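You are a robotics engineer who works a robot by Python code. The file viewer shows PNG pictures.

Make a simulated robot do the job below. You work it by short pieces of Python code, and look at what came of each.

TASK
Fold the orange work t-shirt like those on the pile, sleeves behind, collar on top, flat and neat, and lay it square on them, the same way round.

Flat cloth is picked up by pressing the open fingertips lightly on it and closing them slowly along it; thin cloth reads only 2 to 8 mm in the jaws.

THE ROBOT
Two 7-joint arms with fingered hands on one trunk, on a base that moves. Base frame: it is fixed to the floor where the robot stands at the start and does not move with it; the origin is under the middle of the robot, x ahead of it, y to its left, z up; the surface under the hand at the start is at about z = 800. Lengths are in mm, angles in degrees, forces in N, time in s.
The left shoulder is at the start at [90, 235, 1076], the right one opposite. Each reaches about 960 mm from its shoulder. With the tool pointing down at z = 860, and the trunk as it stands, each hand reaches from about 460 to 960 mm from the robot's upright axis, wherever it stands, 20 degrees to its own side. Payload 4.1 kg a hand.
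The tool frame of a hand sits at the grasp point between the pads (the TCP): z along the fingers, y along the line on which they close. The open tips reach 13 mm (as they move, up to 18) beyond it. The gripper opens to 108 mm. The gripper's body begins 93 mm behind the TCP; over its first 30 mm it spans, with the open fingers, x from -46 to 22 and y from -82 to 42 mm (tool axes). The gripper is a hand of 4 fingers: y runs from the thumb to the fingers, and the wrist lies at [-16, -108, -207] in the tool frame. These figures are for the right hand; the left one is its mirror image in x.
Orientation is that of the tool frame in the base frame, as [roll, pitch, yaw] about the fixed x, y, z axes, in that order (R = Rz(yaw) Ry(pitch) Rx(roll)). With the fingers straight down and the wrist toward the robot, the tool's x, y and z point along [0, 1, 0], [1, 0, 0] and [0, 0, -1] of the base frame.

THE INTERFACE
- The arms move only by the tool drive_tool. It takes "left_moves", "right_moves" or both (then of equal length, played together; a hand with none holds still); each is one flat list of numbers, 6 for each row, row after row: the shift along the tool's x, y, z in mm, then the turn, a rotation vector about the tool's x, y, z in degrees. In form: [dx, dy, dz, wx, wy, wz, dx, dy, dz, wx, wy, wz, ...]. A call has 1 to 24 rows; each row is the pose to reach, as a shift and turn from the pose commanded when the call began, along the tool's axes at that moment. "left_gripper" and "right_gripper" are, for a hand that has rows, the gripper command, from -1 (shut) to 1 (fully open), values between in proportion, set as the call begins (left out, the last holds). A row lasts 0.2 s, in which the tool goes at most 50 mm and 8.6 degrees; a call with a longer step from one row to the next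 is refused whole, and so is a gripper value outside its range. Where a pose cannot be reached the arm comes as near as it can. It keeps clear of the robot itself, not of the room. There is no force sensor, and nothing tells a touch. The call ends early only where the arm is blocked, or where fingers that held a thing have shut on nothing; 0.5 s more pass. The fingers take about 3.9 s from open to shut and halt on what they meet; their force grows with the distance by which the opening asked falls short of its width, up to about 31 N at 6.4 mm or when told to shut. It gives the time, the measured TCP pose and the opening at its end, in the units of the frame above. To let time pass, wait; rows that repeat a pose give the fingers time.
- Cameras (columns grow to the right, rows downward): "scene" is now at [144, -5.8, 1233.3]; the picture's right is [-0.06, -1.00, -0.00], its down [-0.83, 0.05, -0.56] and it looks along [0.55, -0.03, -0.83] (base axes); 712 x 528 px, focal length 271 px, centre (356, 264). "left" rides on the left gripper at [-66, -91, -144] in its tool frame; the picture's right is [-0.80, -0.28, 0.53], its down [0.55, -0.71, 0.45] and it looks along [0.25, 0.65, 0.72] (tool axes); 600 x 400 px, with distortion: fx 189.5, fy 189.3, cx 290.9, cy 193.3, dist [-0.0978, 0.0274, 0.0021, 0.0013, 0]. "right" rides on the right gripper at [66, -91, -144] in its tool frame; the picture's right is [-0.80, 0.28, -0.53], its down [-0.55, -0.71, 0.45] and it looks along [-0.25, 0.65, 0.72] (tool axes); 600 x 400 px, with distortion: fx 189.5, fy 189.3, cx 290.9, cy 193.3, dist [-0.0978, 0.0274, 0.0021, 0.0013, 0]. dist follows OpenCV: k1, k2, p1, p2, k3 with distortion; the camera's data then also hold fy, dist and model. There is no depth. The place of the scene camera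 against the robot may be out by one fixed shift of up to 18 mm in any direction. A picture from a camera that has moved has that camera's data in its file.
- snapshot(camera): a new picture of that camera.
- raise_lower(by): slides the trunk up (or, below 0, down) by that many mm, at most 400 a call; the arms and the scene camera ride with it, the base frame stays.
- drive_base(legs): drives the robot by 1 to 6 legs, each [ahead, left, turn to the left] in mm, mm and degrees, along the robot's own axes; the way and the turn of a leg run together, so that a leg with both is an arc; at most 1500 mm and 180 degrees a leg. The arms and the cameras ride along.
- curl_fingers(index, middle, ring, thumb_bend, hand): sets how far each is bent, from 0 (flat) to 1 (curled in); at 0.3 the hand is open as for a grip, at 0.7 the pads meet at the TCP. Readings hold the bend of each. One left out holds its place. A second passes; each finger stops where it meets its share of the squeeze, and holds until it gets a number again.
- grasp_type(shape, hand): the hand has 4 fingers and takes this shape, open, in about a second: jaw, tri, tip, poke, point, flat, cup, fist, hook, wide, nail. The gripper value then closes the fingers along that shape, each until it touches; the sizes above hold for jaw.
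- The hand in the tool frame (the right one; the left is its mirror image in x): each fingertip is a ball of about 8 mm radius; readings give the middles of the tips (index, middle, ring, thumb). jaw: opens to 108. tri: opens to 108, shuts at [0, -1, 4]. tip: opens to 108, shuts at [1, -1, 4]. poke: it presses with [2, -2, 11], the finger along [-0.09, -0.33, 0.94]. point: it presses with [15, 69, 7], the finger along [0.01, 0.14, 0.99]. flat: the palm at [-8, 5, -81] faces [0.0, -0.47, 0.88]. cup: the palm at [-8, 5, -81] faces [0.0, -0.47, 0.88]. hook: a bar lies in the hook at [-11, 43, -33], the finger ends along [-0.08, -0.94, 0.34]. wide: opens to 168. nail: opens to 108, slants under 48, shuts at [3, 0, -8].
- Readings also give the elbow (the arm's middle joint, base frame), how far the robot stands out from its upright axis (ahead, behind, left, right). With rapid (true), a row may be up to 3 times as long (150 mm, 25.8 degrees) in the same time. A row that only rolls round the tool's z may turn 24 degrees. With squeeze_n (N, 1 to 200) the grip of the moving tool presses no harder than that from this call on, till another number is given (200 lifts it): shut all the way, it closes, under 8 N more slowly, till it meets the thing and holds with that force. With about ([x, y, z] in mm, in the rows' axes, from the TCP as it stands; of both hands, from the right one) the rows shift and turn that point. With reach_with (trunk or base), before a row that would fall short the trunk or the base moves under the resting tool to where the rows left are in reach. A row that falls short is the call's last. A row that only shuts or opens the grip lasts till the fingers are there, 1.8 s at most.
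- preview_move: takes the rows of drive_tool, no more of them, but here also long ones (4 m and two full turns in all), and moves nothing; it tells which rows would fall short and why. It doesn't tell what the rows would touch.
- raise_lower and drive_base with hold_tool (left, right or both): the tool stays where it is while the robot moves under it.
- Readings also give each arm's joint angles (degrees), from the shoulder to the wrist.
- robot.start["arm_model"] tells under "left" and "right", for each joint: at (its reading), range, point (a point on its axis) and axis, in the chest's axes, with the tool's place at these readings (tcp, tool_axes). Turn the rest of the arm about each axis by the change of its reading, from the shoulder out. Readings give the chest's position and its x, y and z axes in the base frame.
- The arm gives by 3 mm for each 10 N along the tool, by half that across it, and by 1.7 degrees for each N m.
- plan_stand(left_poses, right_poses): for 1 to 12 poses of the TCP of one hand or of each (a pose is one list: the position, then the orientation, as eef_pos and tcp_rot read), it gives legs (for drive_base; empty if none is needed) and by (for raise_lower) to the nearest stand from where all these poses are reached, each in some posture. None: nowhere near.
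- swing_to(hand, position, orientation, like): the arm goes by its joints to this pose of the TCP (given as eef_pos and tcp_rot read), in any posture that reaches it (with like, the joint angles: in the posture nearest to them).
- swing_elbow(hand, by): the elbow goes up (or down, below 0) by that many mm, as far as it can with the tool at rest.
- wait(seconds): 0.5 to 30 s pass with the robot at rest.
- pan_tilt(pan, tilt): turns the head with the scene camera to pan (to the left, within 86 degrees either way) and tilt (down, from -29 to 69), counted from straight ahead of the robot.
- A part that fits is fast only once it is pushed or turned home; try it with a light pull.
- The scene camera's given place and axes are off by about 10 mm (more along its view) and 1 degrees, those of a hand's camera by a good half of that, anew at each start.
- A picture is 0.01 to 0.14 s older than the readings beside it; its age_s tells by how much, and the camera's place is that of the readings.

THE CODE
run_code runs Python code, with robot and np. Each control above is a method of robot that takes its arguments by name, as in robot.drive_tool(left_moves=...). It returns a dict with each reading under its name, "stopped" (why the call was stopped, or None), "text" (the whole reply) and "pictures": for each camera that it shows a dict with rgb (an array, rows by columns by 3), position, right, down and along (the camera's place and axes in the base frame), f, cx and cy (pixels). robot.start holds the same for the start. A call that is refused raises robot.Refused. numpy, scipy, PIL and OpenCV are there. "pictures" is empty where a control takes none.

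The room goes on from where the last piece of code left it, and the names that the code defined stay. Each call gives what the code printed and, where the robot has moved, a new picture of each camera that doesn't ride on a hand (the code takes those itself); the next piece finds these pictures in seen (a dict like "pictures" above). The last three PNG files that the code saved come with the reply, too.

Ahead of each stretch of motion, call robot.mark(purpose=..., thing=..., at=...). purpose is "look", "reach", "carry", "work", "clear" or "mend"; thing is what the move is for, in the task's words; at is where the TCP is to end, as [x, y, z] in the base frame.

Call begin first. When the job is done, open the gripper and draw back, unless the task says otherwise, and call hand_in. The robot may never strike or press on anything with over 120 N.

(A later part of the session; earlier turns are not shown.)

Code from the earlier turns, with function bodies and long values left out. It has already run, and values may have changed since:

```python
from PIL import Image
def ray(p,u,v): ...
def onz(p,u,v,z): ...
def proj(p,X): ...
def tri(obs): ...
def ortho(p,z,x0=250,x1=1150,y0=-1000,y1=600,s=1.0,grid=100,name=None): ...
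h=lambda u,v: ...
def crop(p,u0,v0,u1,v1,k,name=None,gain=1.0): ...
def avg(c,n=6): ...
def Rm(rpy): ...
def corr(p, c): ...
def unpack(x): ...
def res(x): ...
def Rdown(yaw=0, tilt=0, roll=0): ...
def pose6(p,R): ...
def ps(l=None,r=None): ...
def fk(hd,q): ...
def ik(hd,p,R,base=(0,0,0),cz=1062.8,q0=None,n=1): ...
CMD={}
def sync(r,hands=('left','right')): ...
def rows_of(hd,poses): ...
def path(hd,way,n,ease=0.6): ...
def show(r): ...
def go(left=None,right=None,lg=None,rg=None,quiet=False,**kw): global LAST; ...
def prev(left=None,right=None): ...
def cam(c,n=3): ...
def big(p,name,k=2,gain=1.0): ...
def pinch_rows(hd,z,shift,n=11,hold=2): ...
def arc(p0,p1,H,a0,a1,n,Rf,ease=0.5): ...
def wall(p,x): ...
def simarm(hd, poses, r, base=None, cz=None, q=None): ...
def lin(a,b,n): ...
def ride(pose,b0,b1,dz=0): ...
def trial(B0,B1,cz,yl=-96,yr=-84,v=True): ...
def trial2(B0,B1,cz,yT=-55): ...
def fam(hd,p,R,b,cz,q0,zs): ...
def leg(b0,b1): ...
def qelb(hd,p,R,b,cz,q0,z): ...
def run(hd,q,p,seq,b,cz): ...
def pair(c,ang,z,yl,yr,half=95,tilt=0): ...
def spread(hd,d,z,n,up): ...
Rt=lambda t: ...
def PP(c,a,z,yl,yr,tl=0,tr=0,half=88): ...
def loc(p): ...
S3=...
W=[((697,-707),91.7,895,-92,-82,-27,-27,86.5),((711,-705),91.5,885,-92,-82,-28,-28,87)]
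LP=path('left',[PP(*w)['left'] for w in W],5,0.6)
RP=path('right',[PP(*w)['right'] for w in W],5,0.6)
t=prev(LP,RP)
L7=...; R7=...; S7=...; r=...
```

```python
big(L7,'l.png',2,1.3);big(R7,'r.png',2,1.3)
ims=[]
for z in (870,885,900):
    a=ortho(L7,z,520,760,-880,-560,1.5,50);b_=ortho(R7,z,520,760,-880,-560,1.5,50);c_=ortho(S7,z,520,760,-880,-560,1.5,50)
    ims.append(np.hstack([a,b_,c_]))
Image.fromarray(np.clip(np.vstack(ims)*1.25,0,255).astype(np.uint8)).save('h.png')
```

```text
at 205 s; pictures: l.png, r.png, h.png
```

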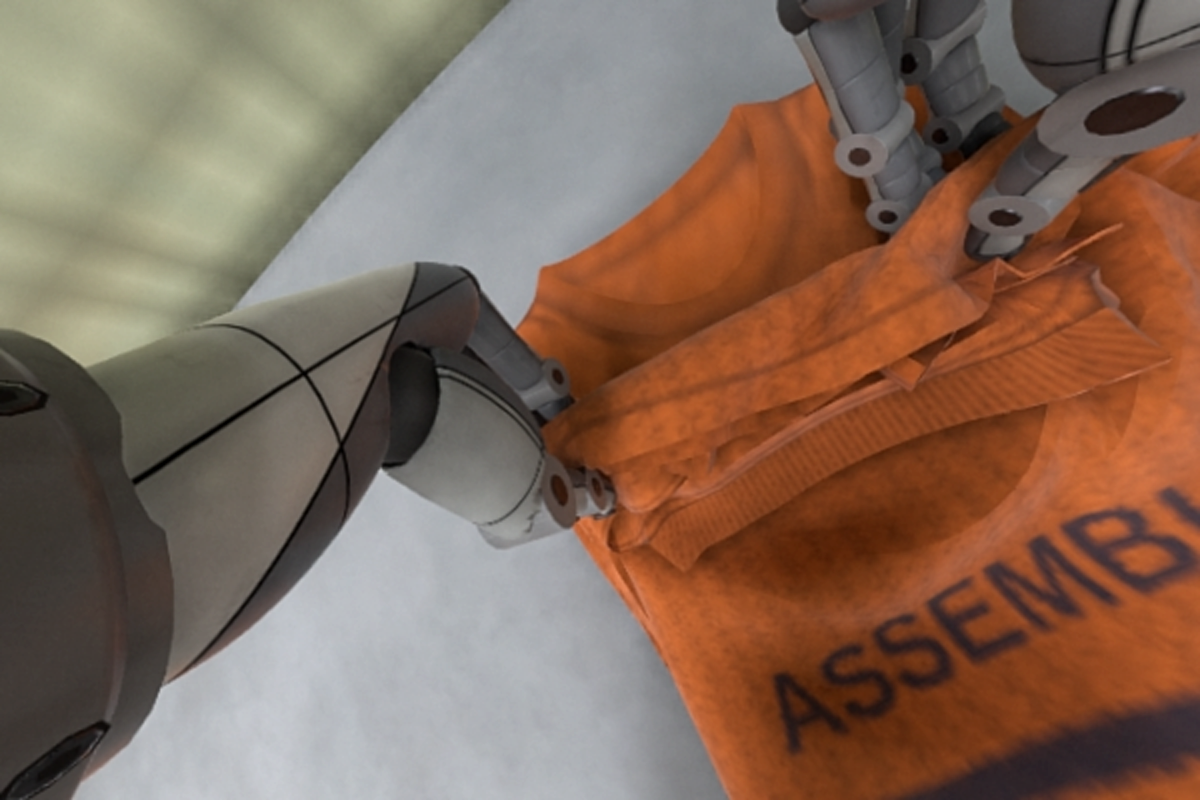

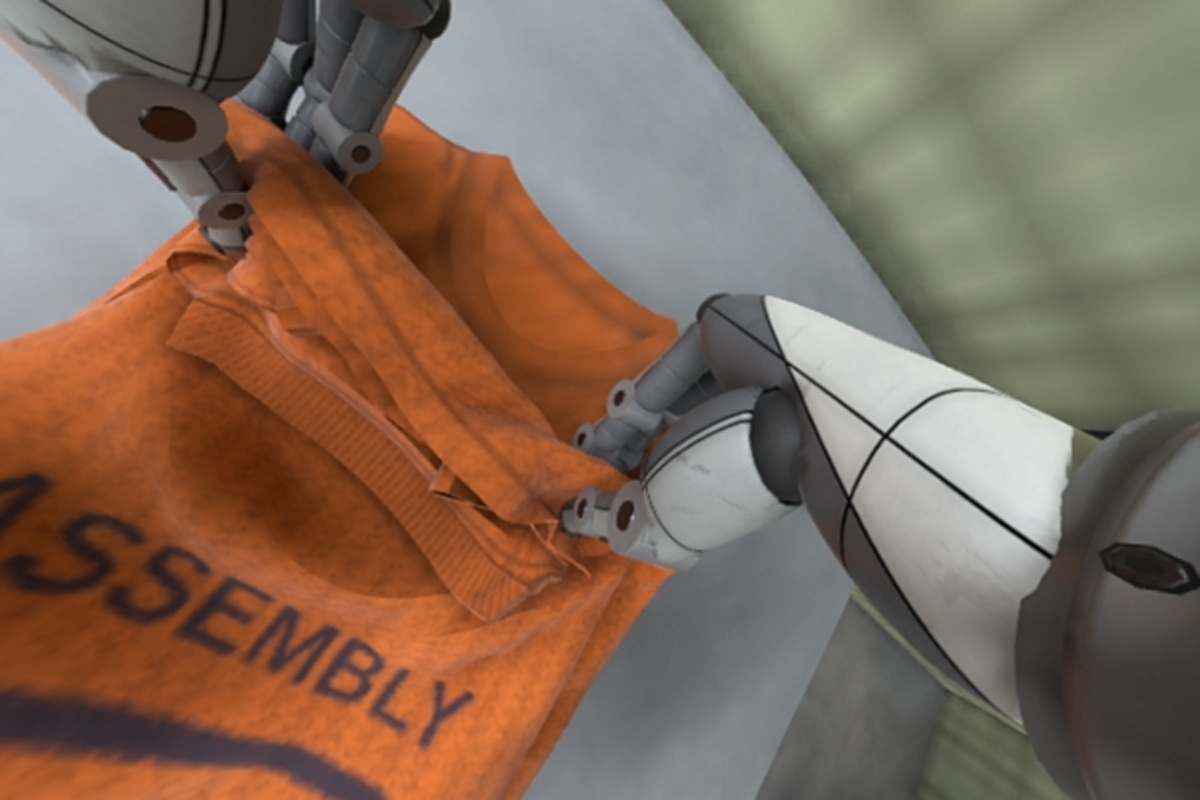

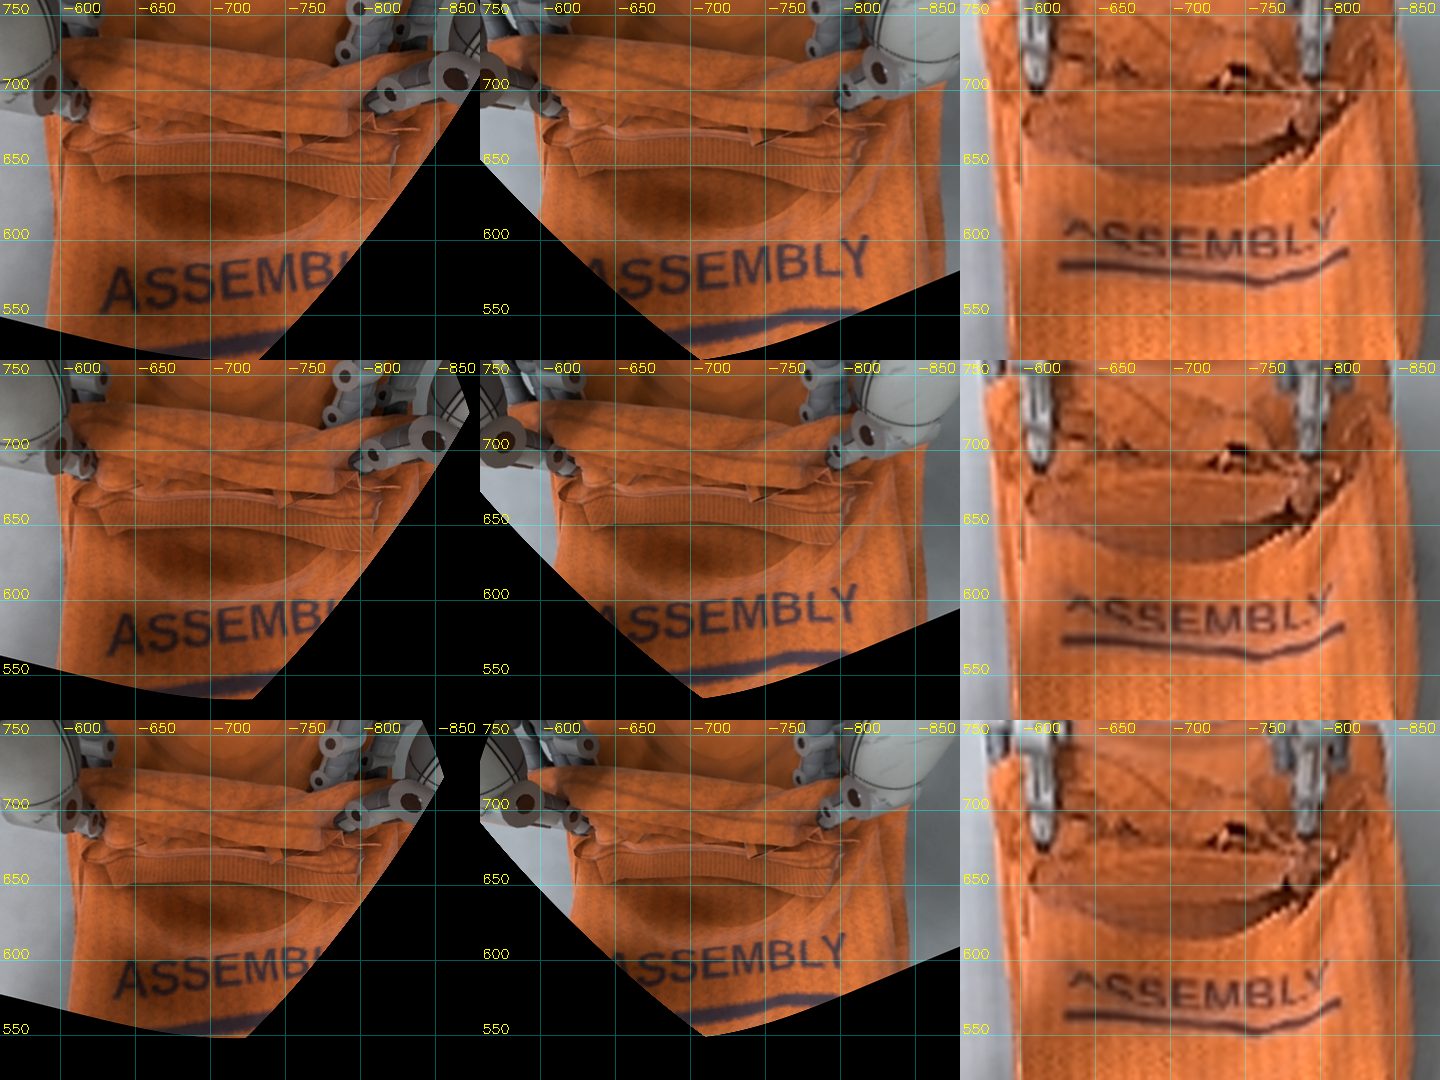

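```python
def HP(x,yc,z,half,yawin,tl,ang=0):
    u=np.array([-np.sin(np.radians(ang)),np.cos(np.radians(ang)),0]);c=np.array([x,yc,z],float)
    return {'left':(c+half*u,Rdown(ang-yawin,tl)),'right':(c-half*u,Rdown(ang+yawin,tl))}
A=PP((717,-705),91.5,891,-92,-82,-26,-26,87)
B=PP((724,-705),91.5,912,-94,-82,-20,-20,87)
C=PP((712,-706),91.5,950,-97,-80,-15,-15,85)
D=HP(640,-708,962,80,12,-12,1.5)
E=HP(545,-712,950,77,15,-12,1.5)
P={}
for hd in ('left','right'):
    p1=lin(CMD[hd],A[hd],7)
    sv=CMD[hd];CMD[hd]=A[hd]
    p2=path(hd,[B[hd],C[hd],D[hd],E[hd]],15,0.9);CMD[hd]=sv
    P[hd]=p1+p2
    o=simarm(hd,P[hd],r);print(hd,o[-1][0],max(a[1] for a in o),o[-1][2],min(a[2][2] for a in o))
print(np.array([p[0] for p in P['left']]).round())
t=prev(P['left'],P['right'])
if 'every row is in reach' in t:
    robot.mark(purpose='clear',thing='orange work t-shirt',at=[float(v) for v in P['left'][-1][0]])
    r=go(P['left'],P['right'],1,1)
    L8=cam('left');R8=cam('right');S8=cam('scene',5)
    crop(S8,290,195,420,325,8,'s.png',1.15)
    big(L8,'l.png',2,1.3);big(R8,'r.png',2,1.3)
```

```text
left [ 53.7  40.8 -78.6 116.7  34.9 -76.8  77.8] 0.0049721860650178635 [ 381.8 -280.6 1203.5] 1203.4890630164095
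right [  80.2   46.  -112.7  117.4   36.   -52.1   97.4] 0.013636862282861354 [  428.2 -1105.7  1354.9] 1297.338422820167
[[ 710. -618.  886.]
 [ 710. -618.  887.]
 [ 711. -618.  888.]
 [ 712. -618.  888.]
 [ 713. -618.  889.]
 [ 714. -618.  890.]
 [ 715. -618.  891.]
 [ 717. -618.  894.]
 [ 720. -618.  902.]
 [ 722. -618.  913.]
 [ 719. -619.  932.]
 [ 711. -621.  949.]
 [ 697. -623.  955.]
 [ 674. -625.  959.]
 [ 648. -627.  962.]
 [ 626. -629.  962.]
 [ 605. -631.  961.]
 [ 586. -632.  959.]
 [ 569. -633.  956.]
 [ 556. -634.  953.]
 [ 547. -635.  951.]
 [ 543. -635.  950.]]
every row is in reach
left fingertips at the last pose, as now bent (base frame): [[543.0, -644.0, 945.0], [549.0, -623.0, 944.0], [551.0, -608.0, 949.0], [526.0, -629.0, 949.0]]
right fingertips at the last pose, as now bent (base frame): [[545.0, -780.0, 945.0], [551.0, -797.0, 944.0], [557.0, -815.0, 949.0], [529.0, -795.0, 949.0]]
t 210.2 stopped None base [-3.1, -697.7, -0.2] chest [3.6, -696.6, 1357.0]
left [ 543.5 -634.6  949.4] err [ 0.5  0.4 -0.6] [0.  0.  0.1] open 104.8 bend [0.3, 0.3, 0.3, 0.31] q [54.1, 41.1, -79.1, 117.9, 34.3, -77.3, 78.9] elbow [384.0, -278.0, 1205.0]
    tips tool [[-8.5, 62.0, 4.3], [10.1, 62.4, 3.6], [28.0, 63.0, -0.7], [7.2, -61.3, 2.3]] base [[599.7, -656.7, 932.3], [604.5, -638.7, 932.9], [610.1, -621.7, 937.0], [486.4, -613.6, 959.9]]
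right [ 546.9 -788.   949.8] err [-0.1  1.  -0.2] [ 0.3 -0.  -0.1] open 102.5 bend [0.3, 0.3, 0.3, 0.33] q [83.6, 45.7, -117.0, 118.6, 33.8, -50.1, 102.1] elbow [434.0, -1098.0, 1372.0]
    tips tool [[7.5, 62.1, 2.5], [-8.8, 61.9, 3.8], [-28.3, 62.0, 0.2], [-7.7, -60.6, 1.9]] base [[602.6, -763.7, 934.6], [606.7, -779.5, 933.3], [613.0, -798.0, 936.7], [491.8, -812.3, 960.4]]
at 210 s; pictures: scene, s.png, l.png, r.png
```

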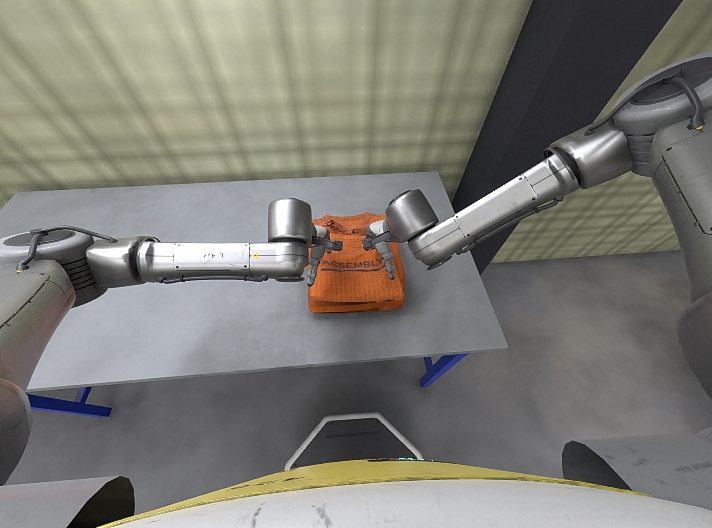

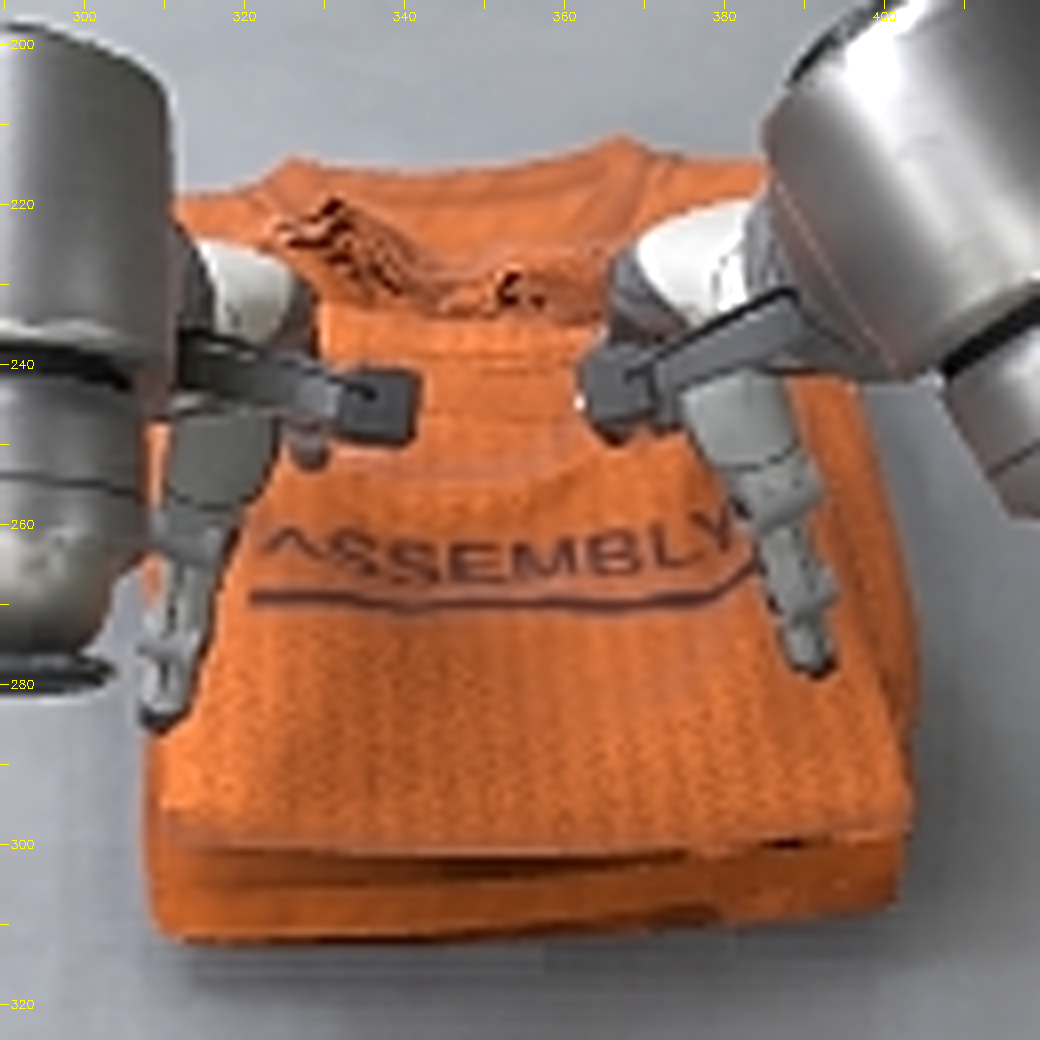

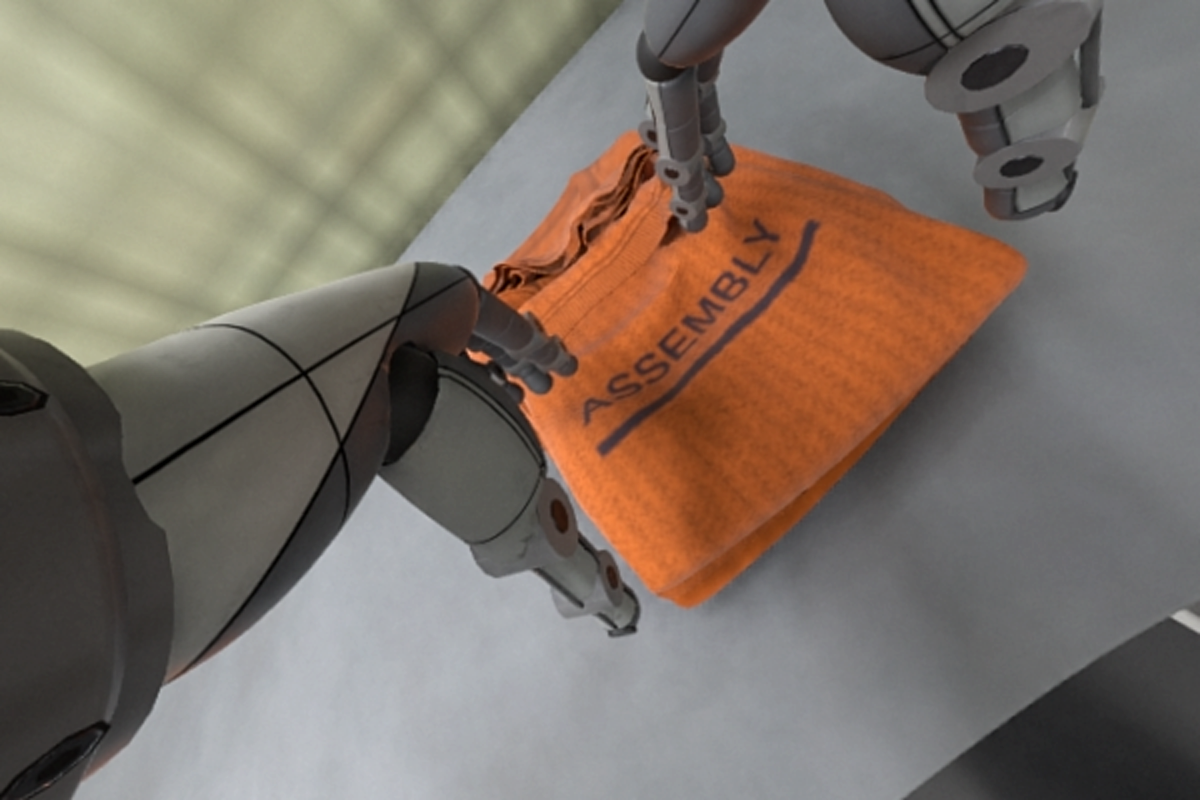

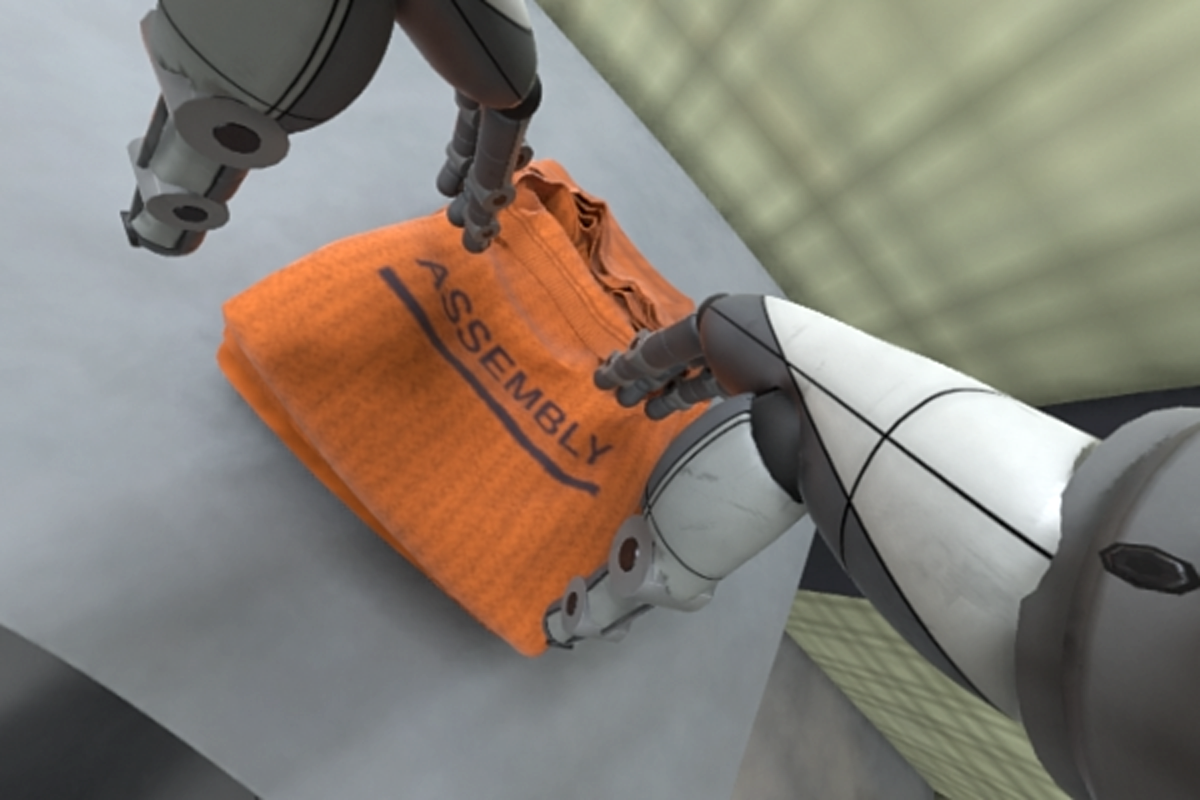

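```python
crop(L8,230,50,400,230,6,'l.png',1.2);crop(R8,190,70,360,250,6,'r.png',1.15)
ims=[]
for z in (868,880,892):
    a=ortho(L8,z,540,780,-880,-560,1.5,50);b_=ortho(R8,z,540,780,-880,-560,1.5,50);c_=ortho(S8,z,540,780,-880,-560,1.5,50)
    ims.append(np.hstack([a,b_,c_]))
Image.fromarray(np.clip(np.vstack(ims)*1.15,0,255).astype(np.uint8)).save('h.png')
print('underline L',tri([(L8,*h(603,451)),(R8,*h(384,272)),(S8,320.5,269)]))
print('underline R',tri([(L8,*h(813,222)),(R8,*h(597,490))]))
print('A top',tri([(L8,*h(588,400)),(R8,*h(441,266))]))
print('Y bottom',tri([(L8,*h(779,240)),(R8,*h(590,464))]))
print('nose L',tri([(L8,*h(660,594)),(R8,*h(223,305)),(S8,310,298)]))
print('nose R',tri([(L8,*h(1026,262)),(R8,*h(535,656)),(S8,403.5,297)]))
```

```text
underline L (array([ 562.5, -631.7,  896.4]), [2.5, 1.6, 3.9])
underline R (array([ 564.2, -812.1,  904.3]), [0.8, 0.8])
A top (array([ 593. , -646.5,  895.7]), [0.0, 0.0])
Y bottom (array([ 582. , -804.5,  884.3]), [1.0, 1.0])
nose L (array([ 484.5, -601.4,  881.5]), [4.0, 3.9, 0.6])
nose R (array([ 477.2, -854.5,  877.5]), [2.4, 2.2, 2.6])
at 210 s; pictures: l.png, r.png, h.png
```

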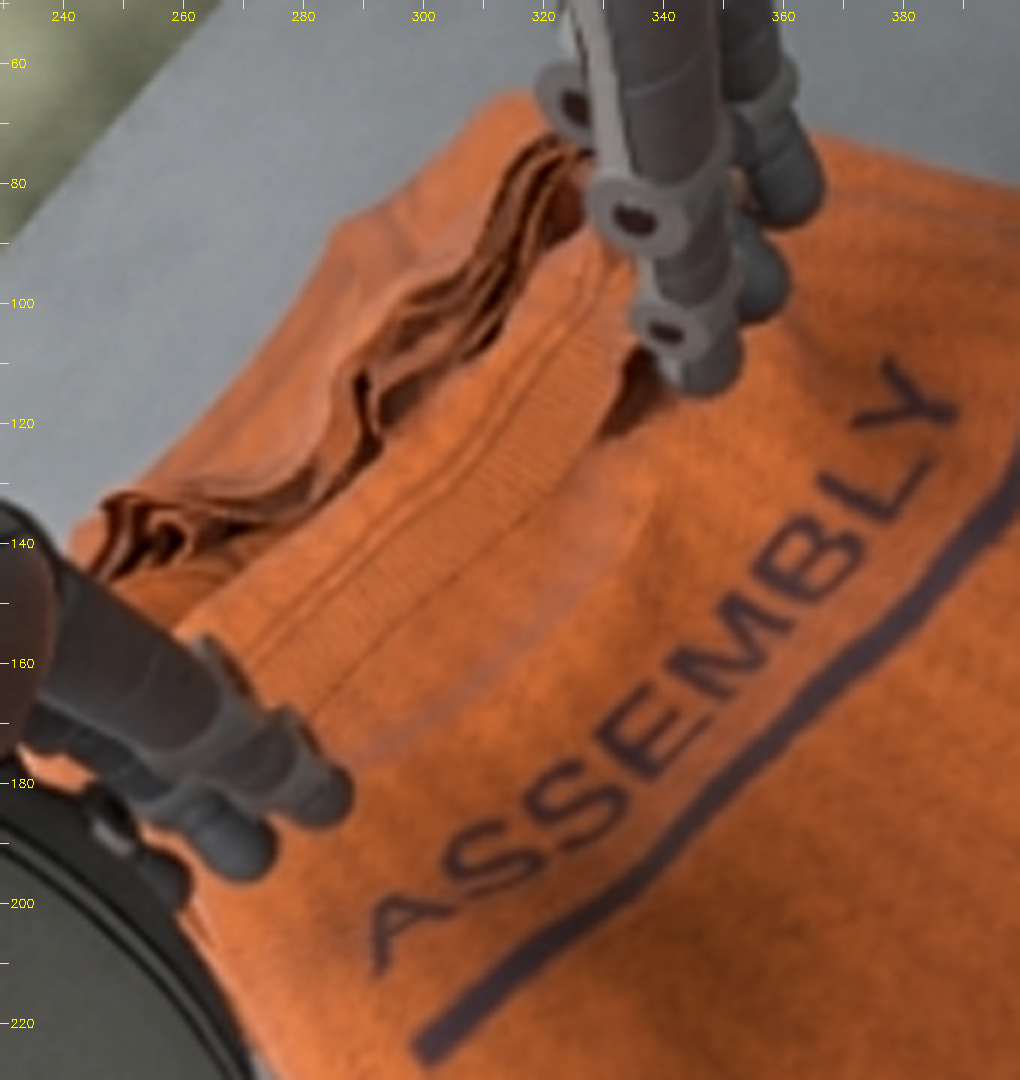

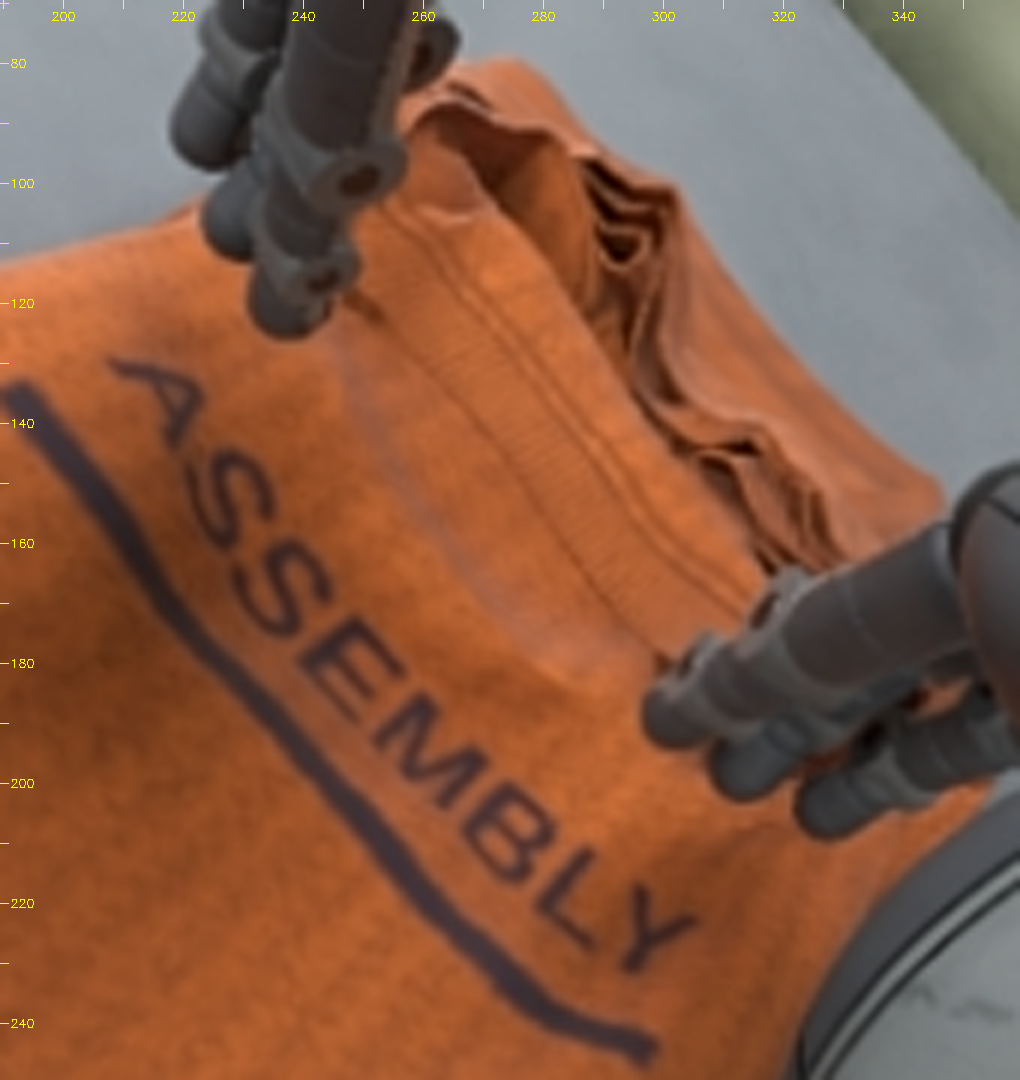

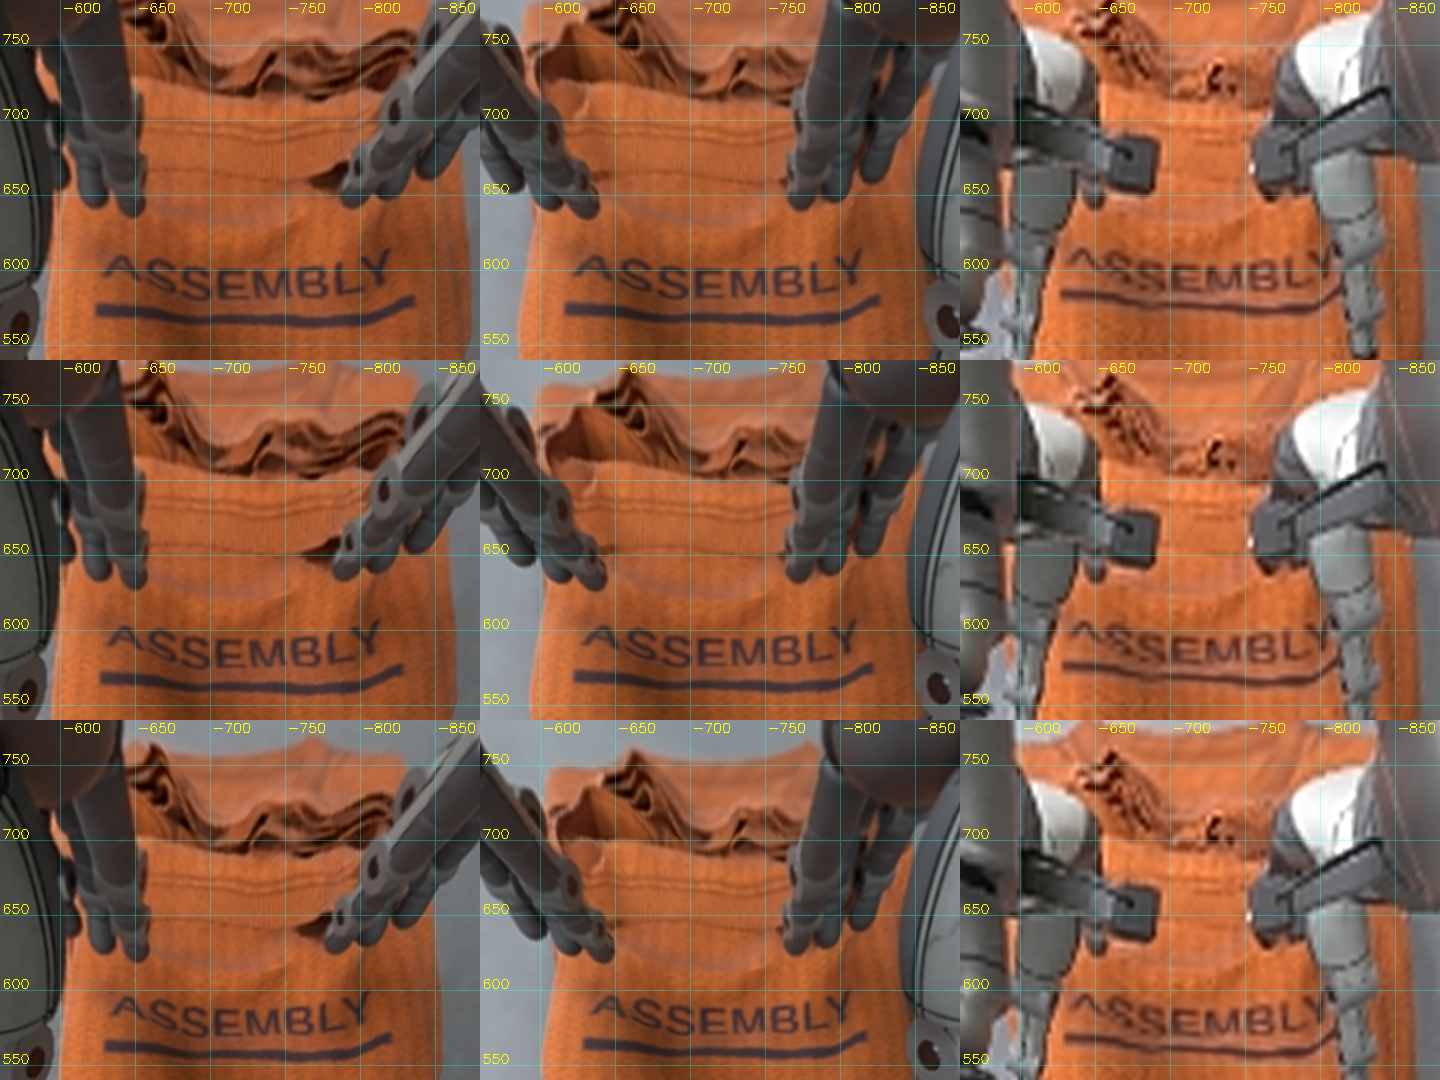

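```python
W=[HP(553,-711,915,77,15,-12,1.5),HP(570,-711,894,77,15,-12,1.5),HP(620,-710,892,78,15,-12,1.5),HP(690,-708,891,82,15,-12,1.5),HP(745,-707,888,86,15,-12,1.5),HP(778,-706,888,89,15,-12,1.5),HP(792,-706,915,92,15,-14,1.5),HP(785,-706,965,100,12,-16,1.5)]
P={hd:path(hd,[w[hd] for w in W],24,0.35) for hd in ('left','right')}
for hd in P:
    o=simarm(hd,P[hd],r);print(hd,o[-1][0],max(a[1] for a in o),o[-1][2],min(a[2][2] for a in o),min(a[0][3] for a in o))
print(np.array([p[0]+p[1]@[-8.5,62,4.3] for p in P['left']]).round())
t=prev(P['left'],P['right'])
if 'every row is in reach' in t:
    robot.mark(purpose='work',thing='collar of the orange work t-shirt',at=[float(v) for v in P['left'][-1][0]])
    r=go(P['left'],P['right'])
    L9=cam('left');R9=cam('right');S9=cam('scene',5)
    crop(S9,290,195,420,325,8,'s.png',1.15)
    big(L9,'l.png',2,1.2);big(R9,'r.png',2,1.2)
```

```text
left [ 70.1  24.9 -75.8  58.7  64.7 -60.2  42.3] 0.008536622662355121 [ 451.  -407.4 1261.2] 1182.07896489541 49.67968439426875
right [  85.8   25.  -111.    57.8   95.7  -39.9   40.2] 0.02653934000762574 [ 468.2 -965.7 1347.5] 1292.9358855487983 48.955496941155594
[[ 600. -657.  922.]
 [ 603. -656.  911.]
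 [ 606. -656.  900.]
 [ 613. -656.  887.]
 [ 623. -656.  877.]
 [ 636. -656.  876.]
 [ 652. -655.  875.]
 [ 670. -654.  875.]
 [ 686. -653.  875.]
 [ 703. -652.  874.]
 [ 720. -650.  874.]
 [ 737. -649.  874.]
 [ 755. -647.  873.]
 [ 772. -646.  872.]
 [ 789. -644.  871.]
 [ 805. -643.  871.]
 [ 823. -641.  871.]
 [ 835. -639.  872.]
 [ 843. -637.  885.]
 [ 845. -635.  899.]
 [ 845. -633.  911.]
 [ 844. -630.  923.]
 [ 842. -628.  934.]
 [ 838. -625.  944.]]
every row is in reach
left fingertips at the last pose, as now bent (base frame): [[839.0, -624.0, 945.0], [843.0, -607.0, 945.0], [848.0, -589.0, 948.0], [726.0, -588.0, 980.0]]
right fingertips at the last pose, as now bent (base frame): [[843.0, -784.0, 944.0], [847.0, -801.0, 943.0], [852.0, -819.0, 947.0], [732.0, -826.0, 979.0]]
t 216.0 stopped None base [-3.1, -697.7, -0.2] chest [5.6, -696.5, 1357.0]
left [ 783.5 -605.6  965.5] err [1.1 0.4 0.5] [ 0.1 -0.2 -0. ] open 105.4 bend [0.31, 0.3, 0.3, 0.31] q [70.2, 26.7, -76.2, 62.7, 63.5, -60.7, 44.9] elbow [452.0, -395.0, 1264.0]
    tips tool [[-8.3, 60.3, 3.7], [10.1, 62.4, 3.6], [28.0, 63.0, -0.7], [7.2, -61.3, 2.3]] base [[838.1, -624.1, 945.5], [843.4, -606.4, 945.1], [848.4, -589.1, 949.1], [726.2, -587.7, 980.0]]
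right [ 787.5 -806.1  964.8] err [-0.1 -0.1 -0.2] [ 0.3 -0.  -0.1] open 102.3 bend [0.31, 0.3, 0.3, 0.33] q [89.1, 26.2, -116.6, 62.5, 97.4, -35.9, 43.9] elbow [471.0, -968.0, 1368.0]
    tips tool [[9.6, 60.9, 3.3], [-9.6, 62.8, 3.9], [-28.0, 62.7, -0.2], [-7.7, -60.6, 1.9]] base [[841.3, -783.3, 945.0], [847.4, -801.6, 943.8], [852.7, -819.3, 947.7], [732.1, -827.3, 979.5]]
at 216 s; pictures: scene, s.png, l.png, r.png
```

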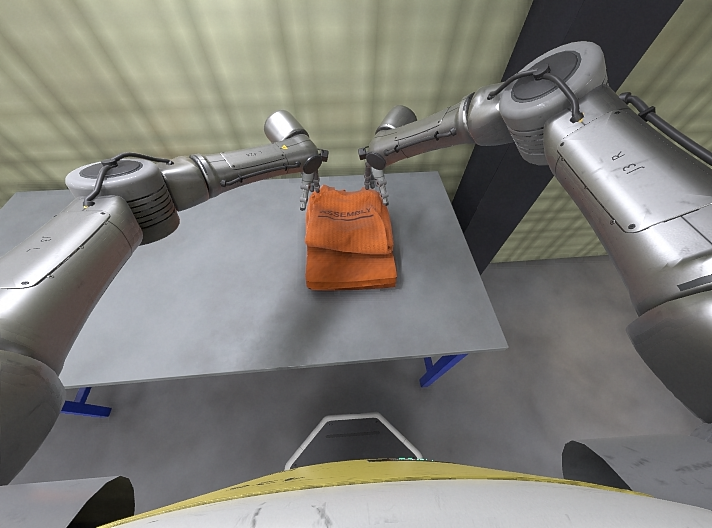

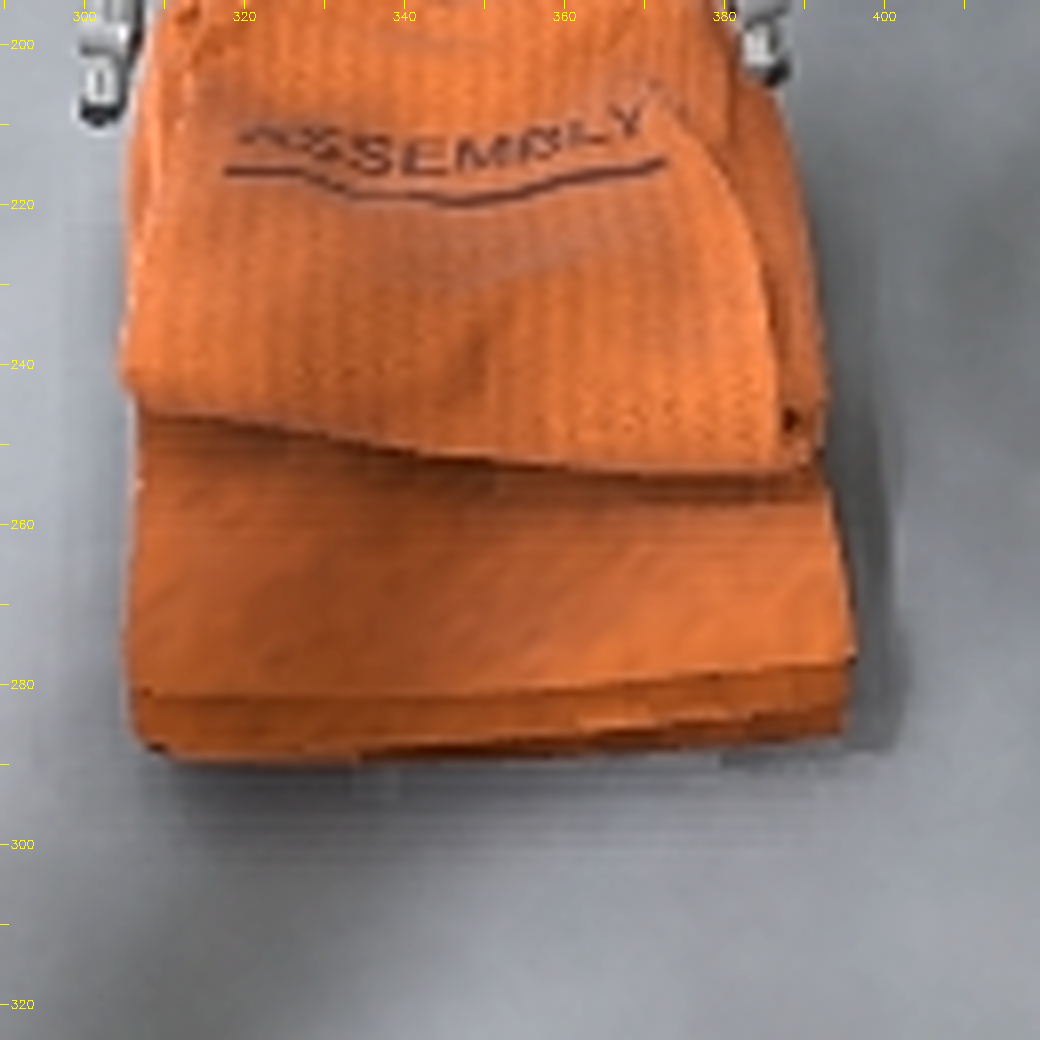

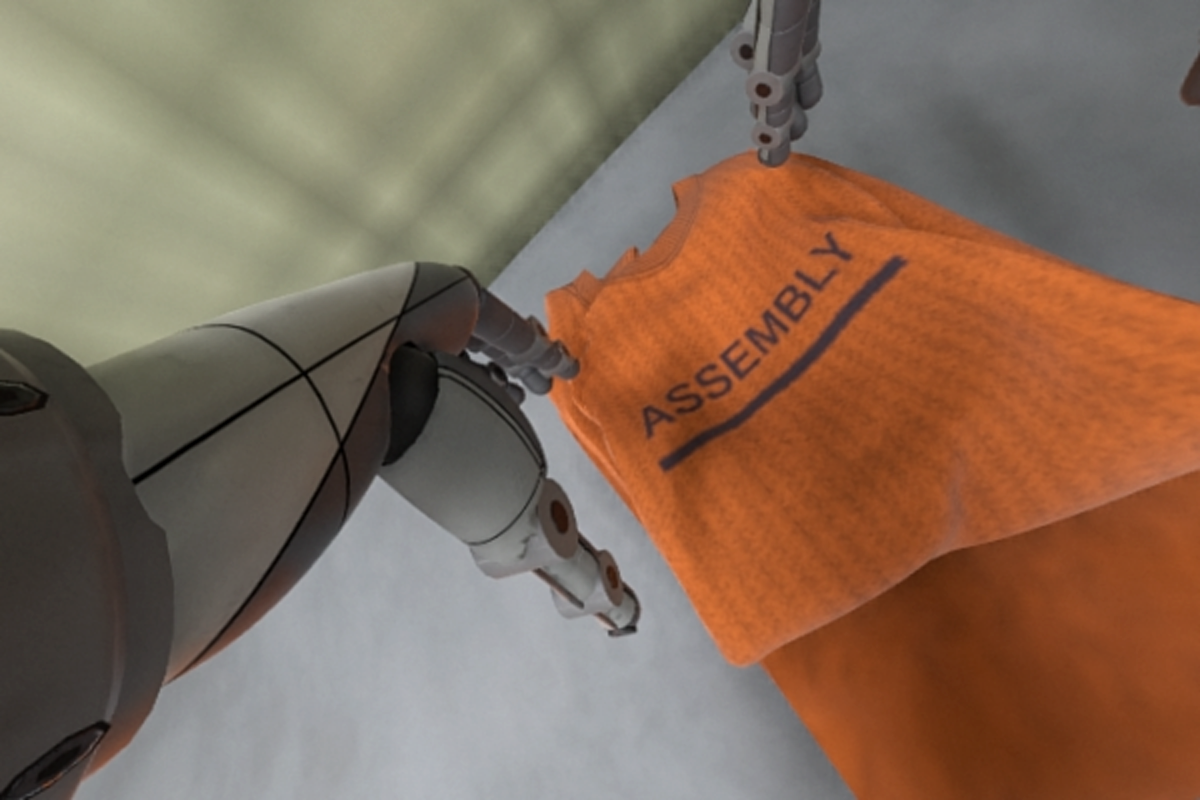

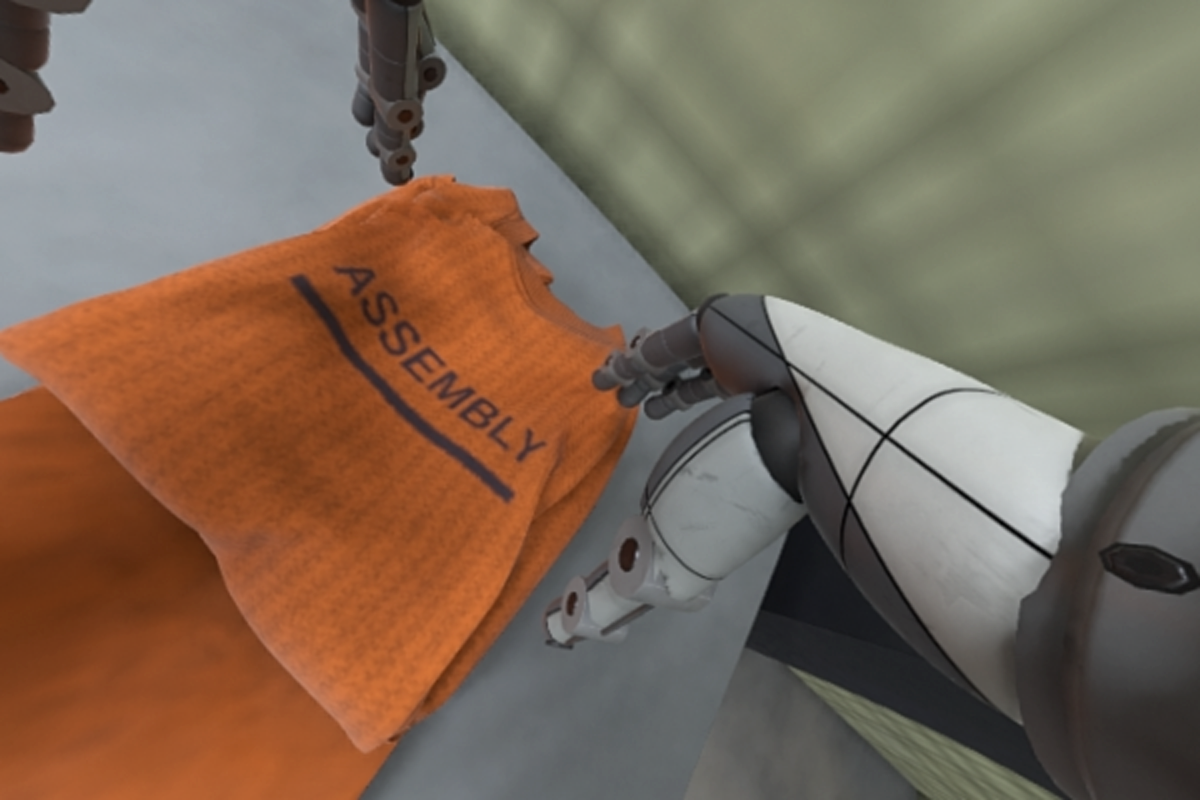

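```python
a=ortho(S9,852,420,1050,-920,-520,1.6,50);b_=ortho(L9,860,420,1050,-920,-520,1.6,50);c_=ortho(R9,860,420,1050,-920,-520,1.6,50)
Image.fromarray(np.clip(np.hstack([a,b_,c_])*1.15,0,255).astype(np.uint8)).save('h.png')
crop(S9,285,165,415,305,8,'s.png',1.15)
print('pile near corners',onz(S9,306,281,852),onz(S9,396,276.5,852),'before',onz(S3,307.5,307,852),onz(S3,403.5,300,852))
print('bottom',onz(S9,312,289.5,800),onz(S9,393,286.5,800),'before',onz(S3,311,312,800),onz(S3,400,308,800))
print('underline L',tri([(L9,*h(665,466)),(R9,*h(297,279)),(S9,317.5,215.5)]))
print('underline R',tri([(L9,*h(901,260)),(R9,*h(510,497)),(S9,372.5,214.5)]))
print('nose L',tri([(L9,*h(738,665)),(S9,305,243)]))
print('nose R',tri([(R9,*h(365,751)),(S9,386,253)]))
print('nose M',tri([(L9,*h(948,551)),(R9,*h(216,560))]))
print('collar R',tri([(L9,*h(673,186)),(R9,*h(620,326))]))
print('collar L',tri([(L9,*h(585,270)),(R9,*h(538,236))]))
print('shoulder L',tri([(L9,*h(546,296)),(R9,*h(511,190))]))
print('neck front',tri([(L9,*h(668,265)),(R9,*h(530,305))]))
```

```text
pile near corners [ 556.8 -582.8  852. ] [ 556.8 -847.2  852. ] before [ 472.4 -590.5  852. ] [ 478.1 -857.4  852. ]
bottom [ 556.6 -593.4  800. ] [ 552.5 -843.7  800. ] before [ 480.8 -592.8  800. ] [ 478.1 -854.7  800. ]
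underline L (array([ 770. , -621.7,  897.5]), [2.7, 3.3, 5.1])
underline R (array([ 765.2, -796.4,  901.1]), [1.5, 2.4, 1.9])
nose L (array([ 664.7, -583. ,  893.6]), [1.8, 1.8])
nose R (array([ 627.5, -827.8,  876.7]), [4.1, 4.1])
nose M (array([ 639.5, -707.1,  849.4]), [1.0, 1.0])
collar R (array([ 948.8, -781.9,  856.6]), [0.0, 0.0])
collar L (array([ 945. , -675.9,  863.8]), [0.9, 0.9])
shoulder L (array([ 945.1, -636.2,  877.6]), [0.1, 0.1])
neck front (array([ 878.7, -719.4,  881.3]), [0.5, 0.5])
at 216 s; pictures: h.png, s.png
```

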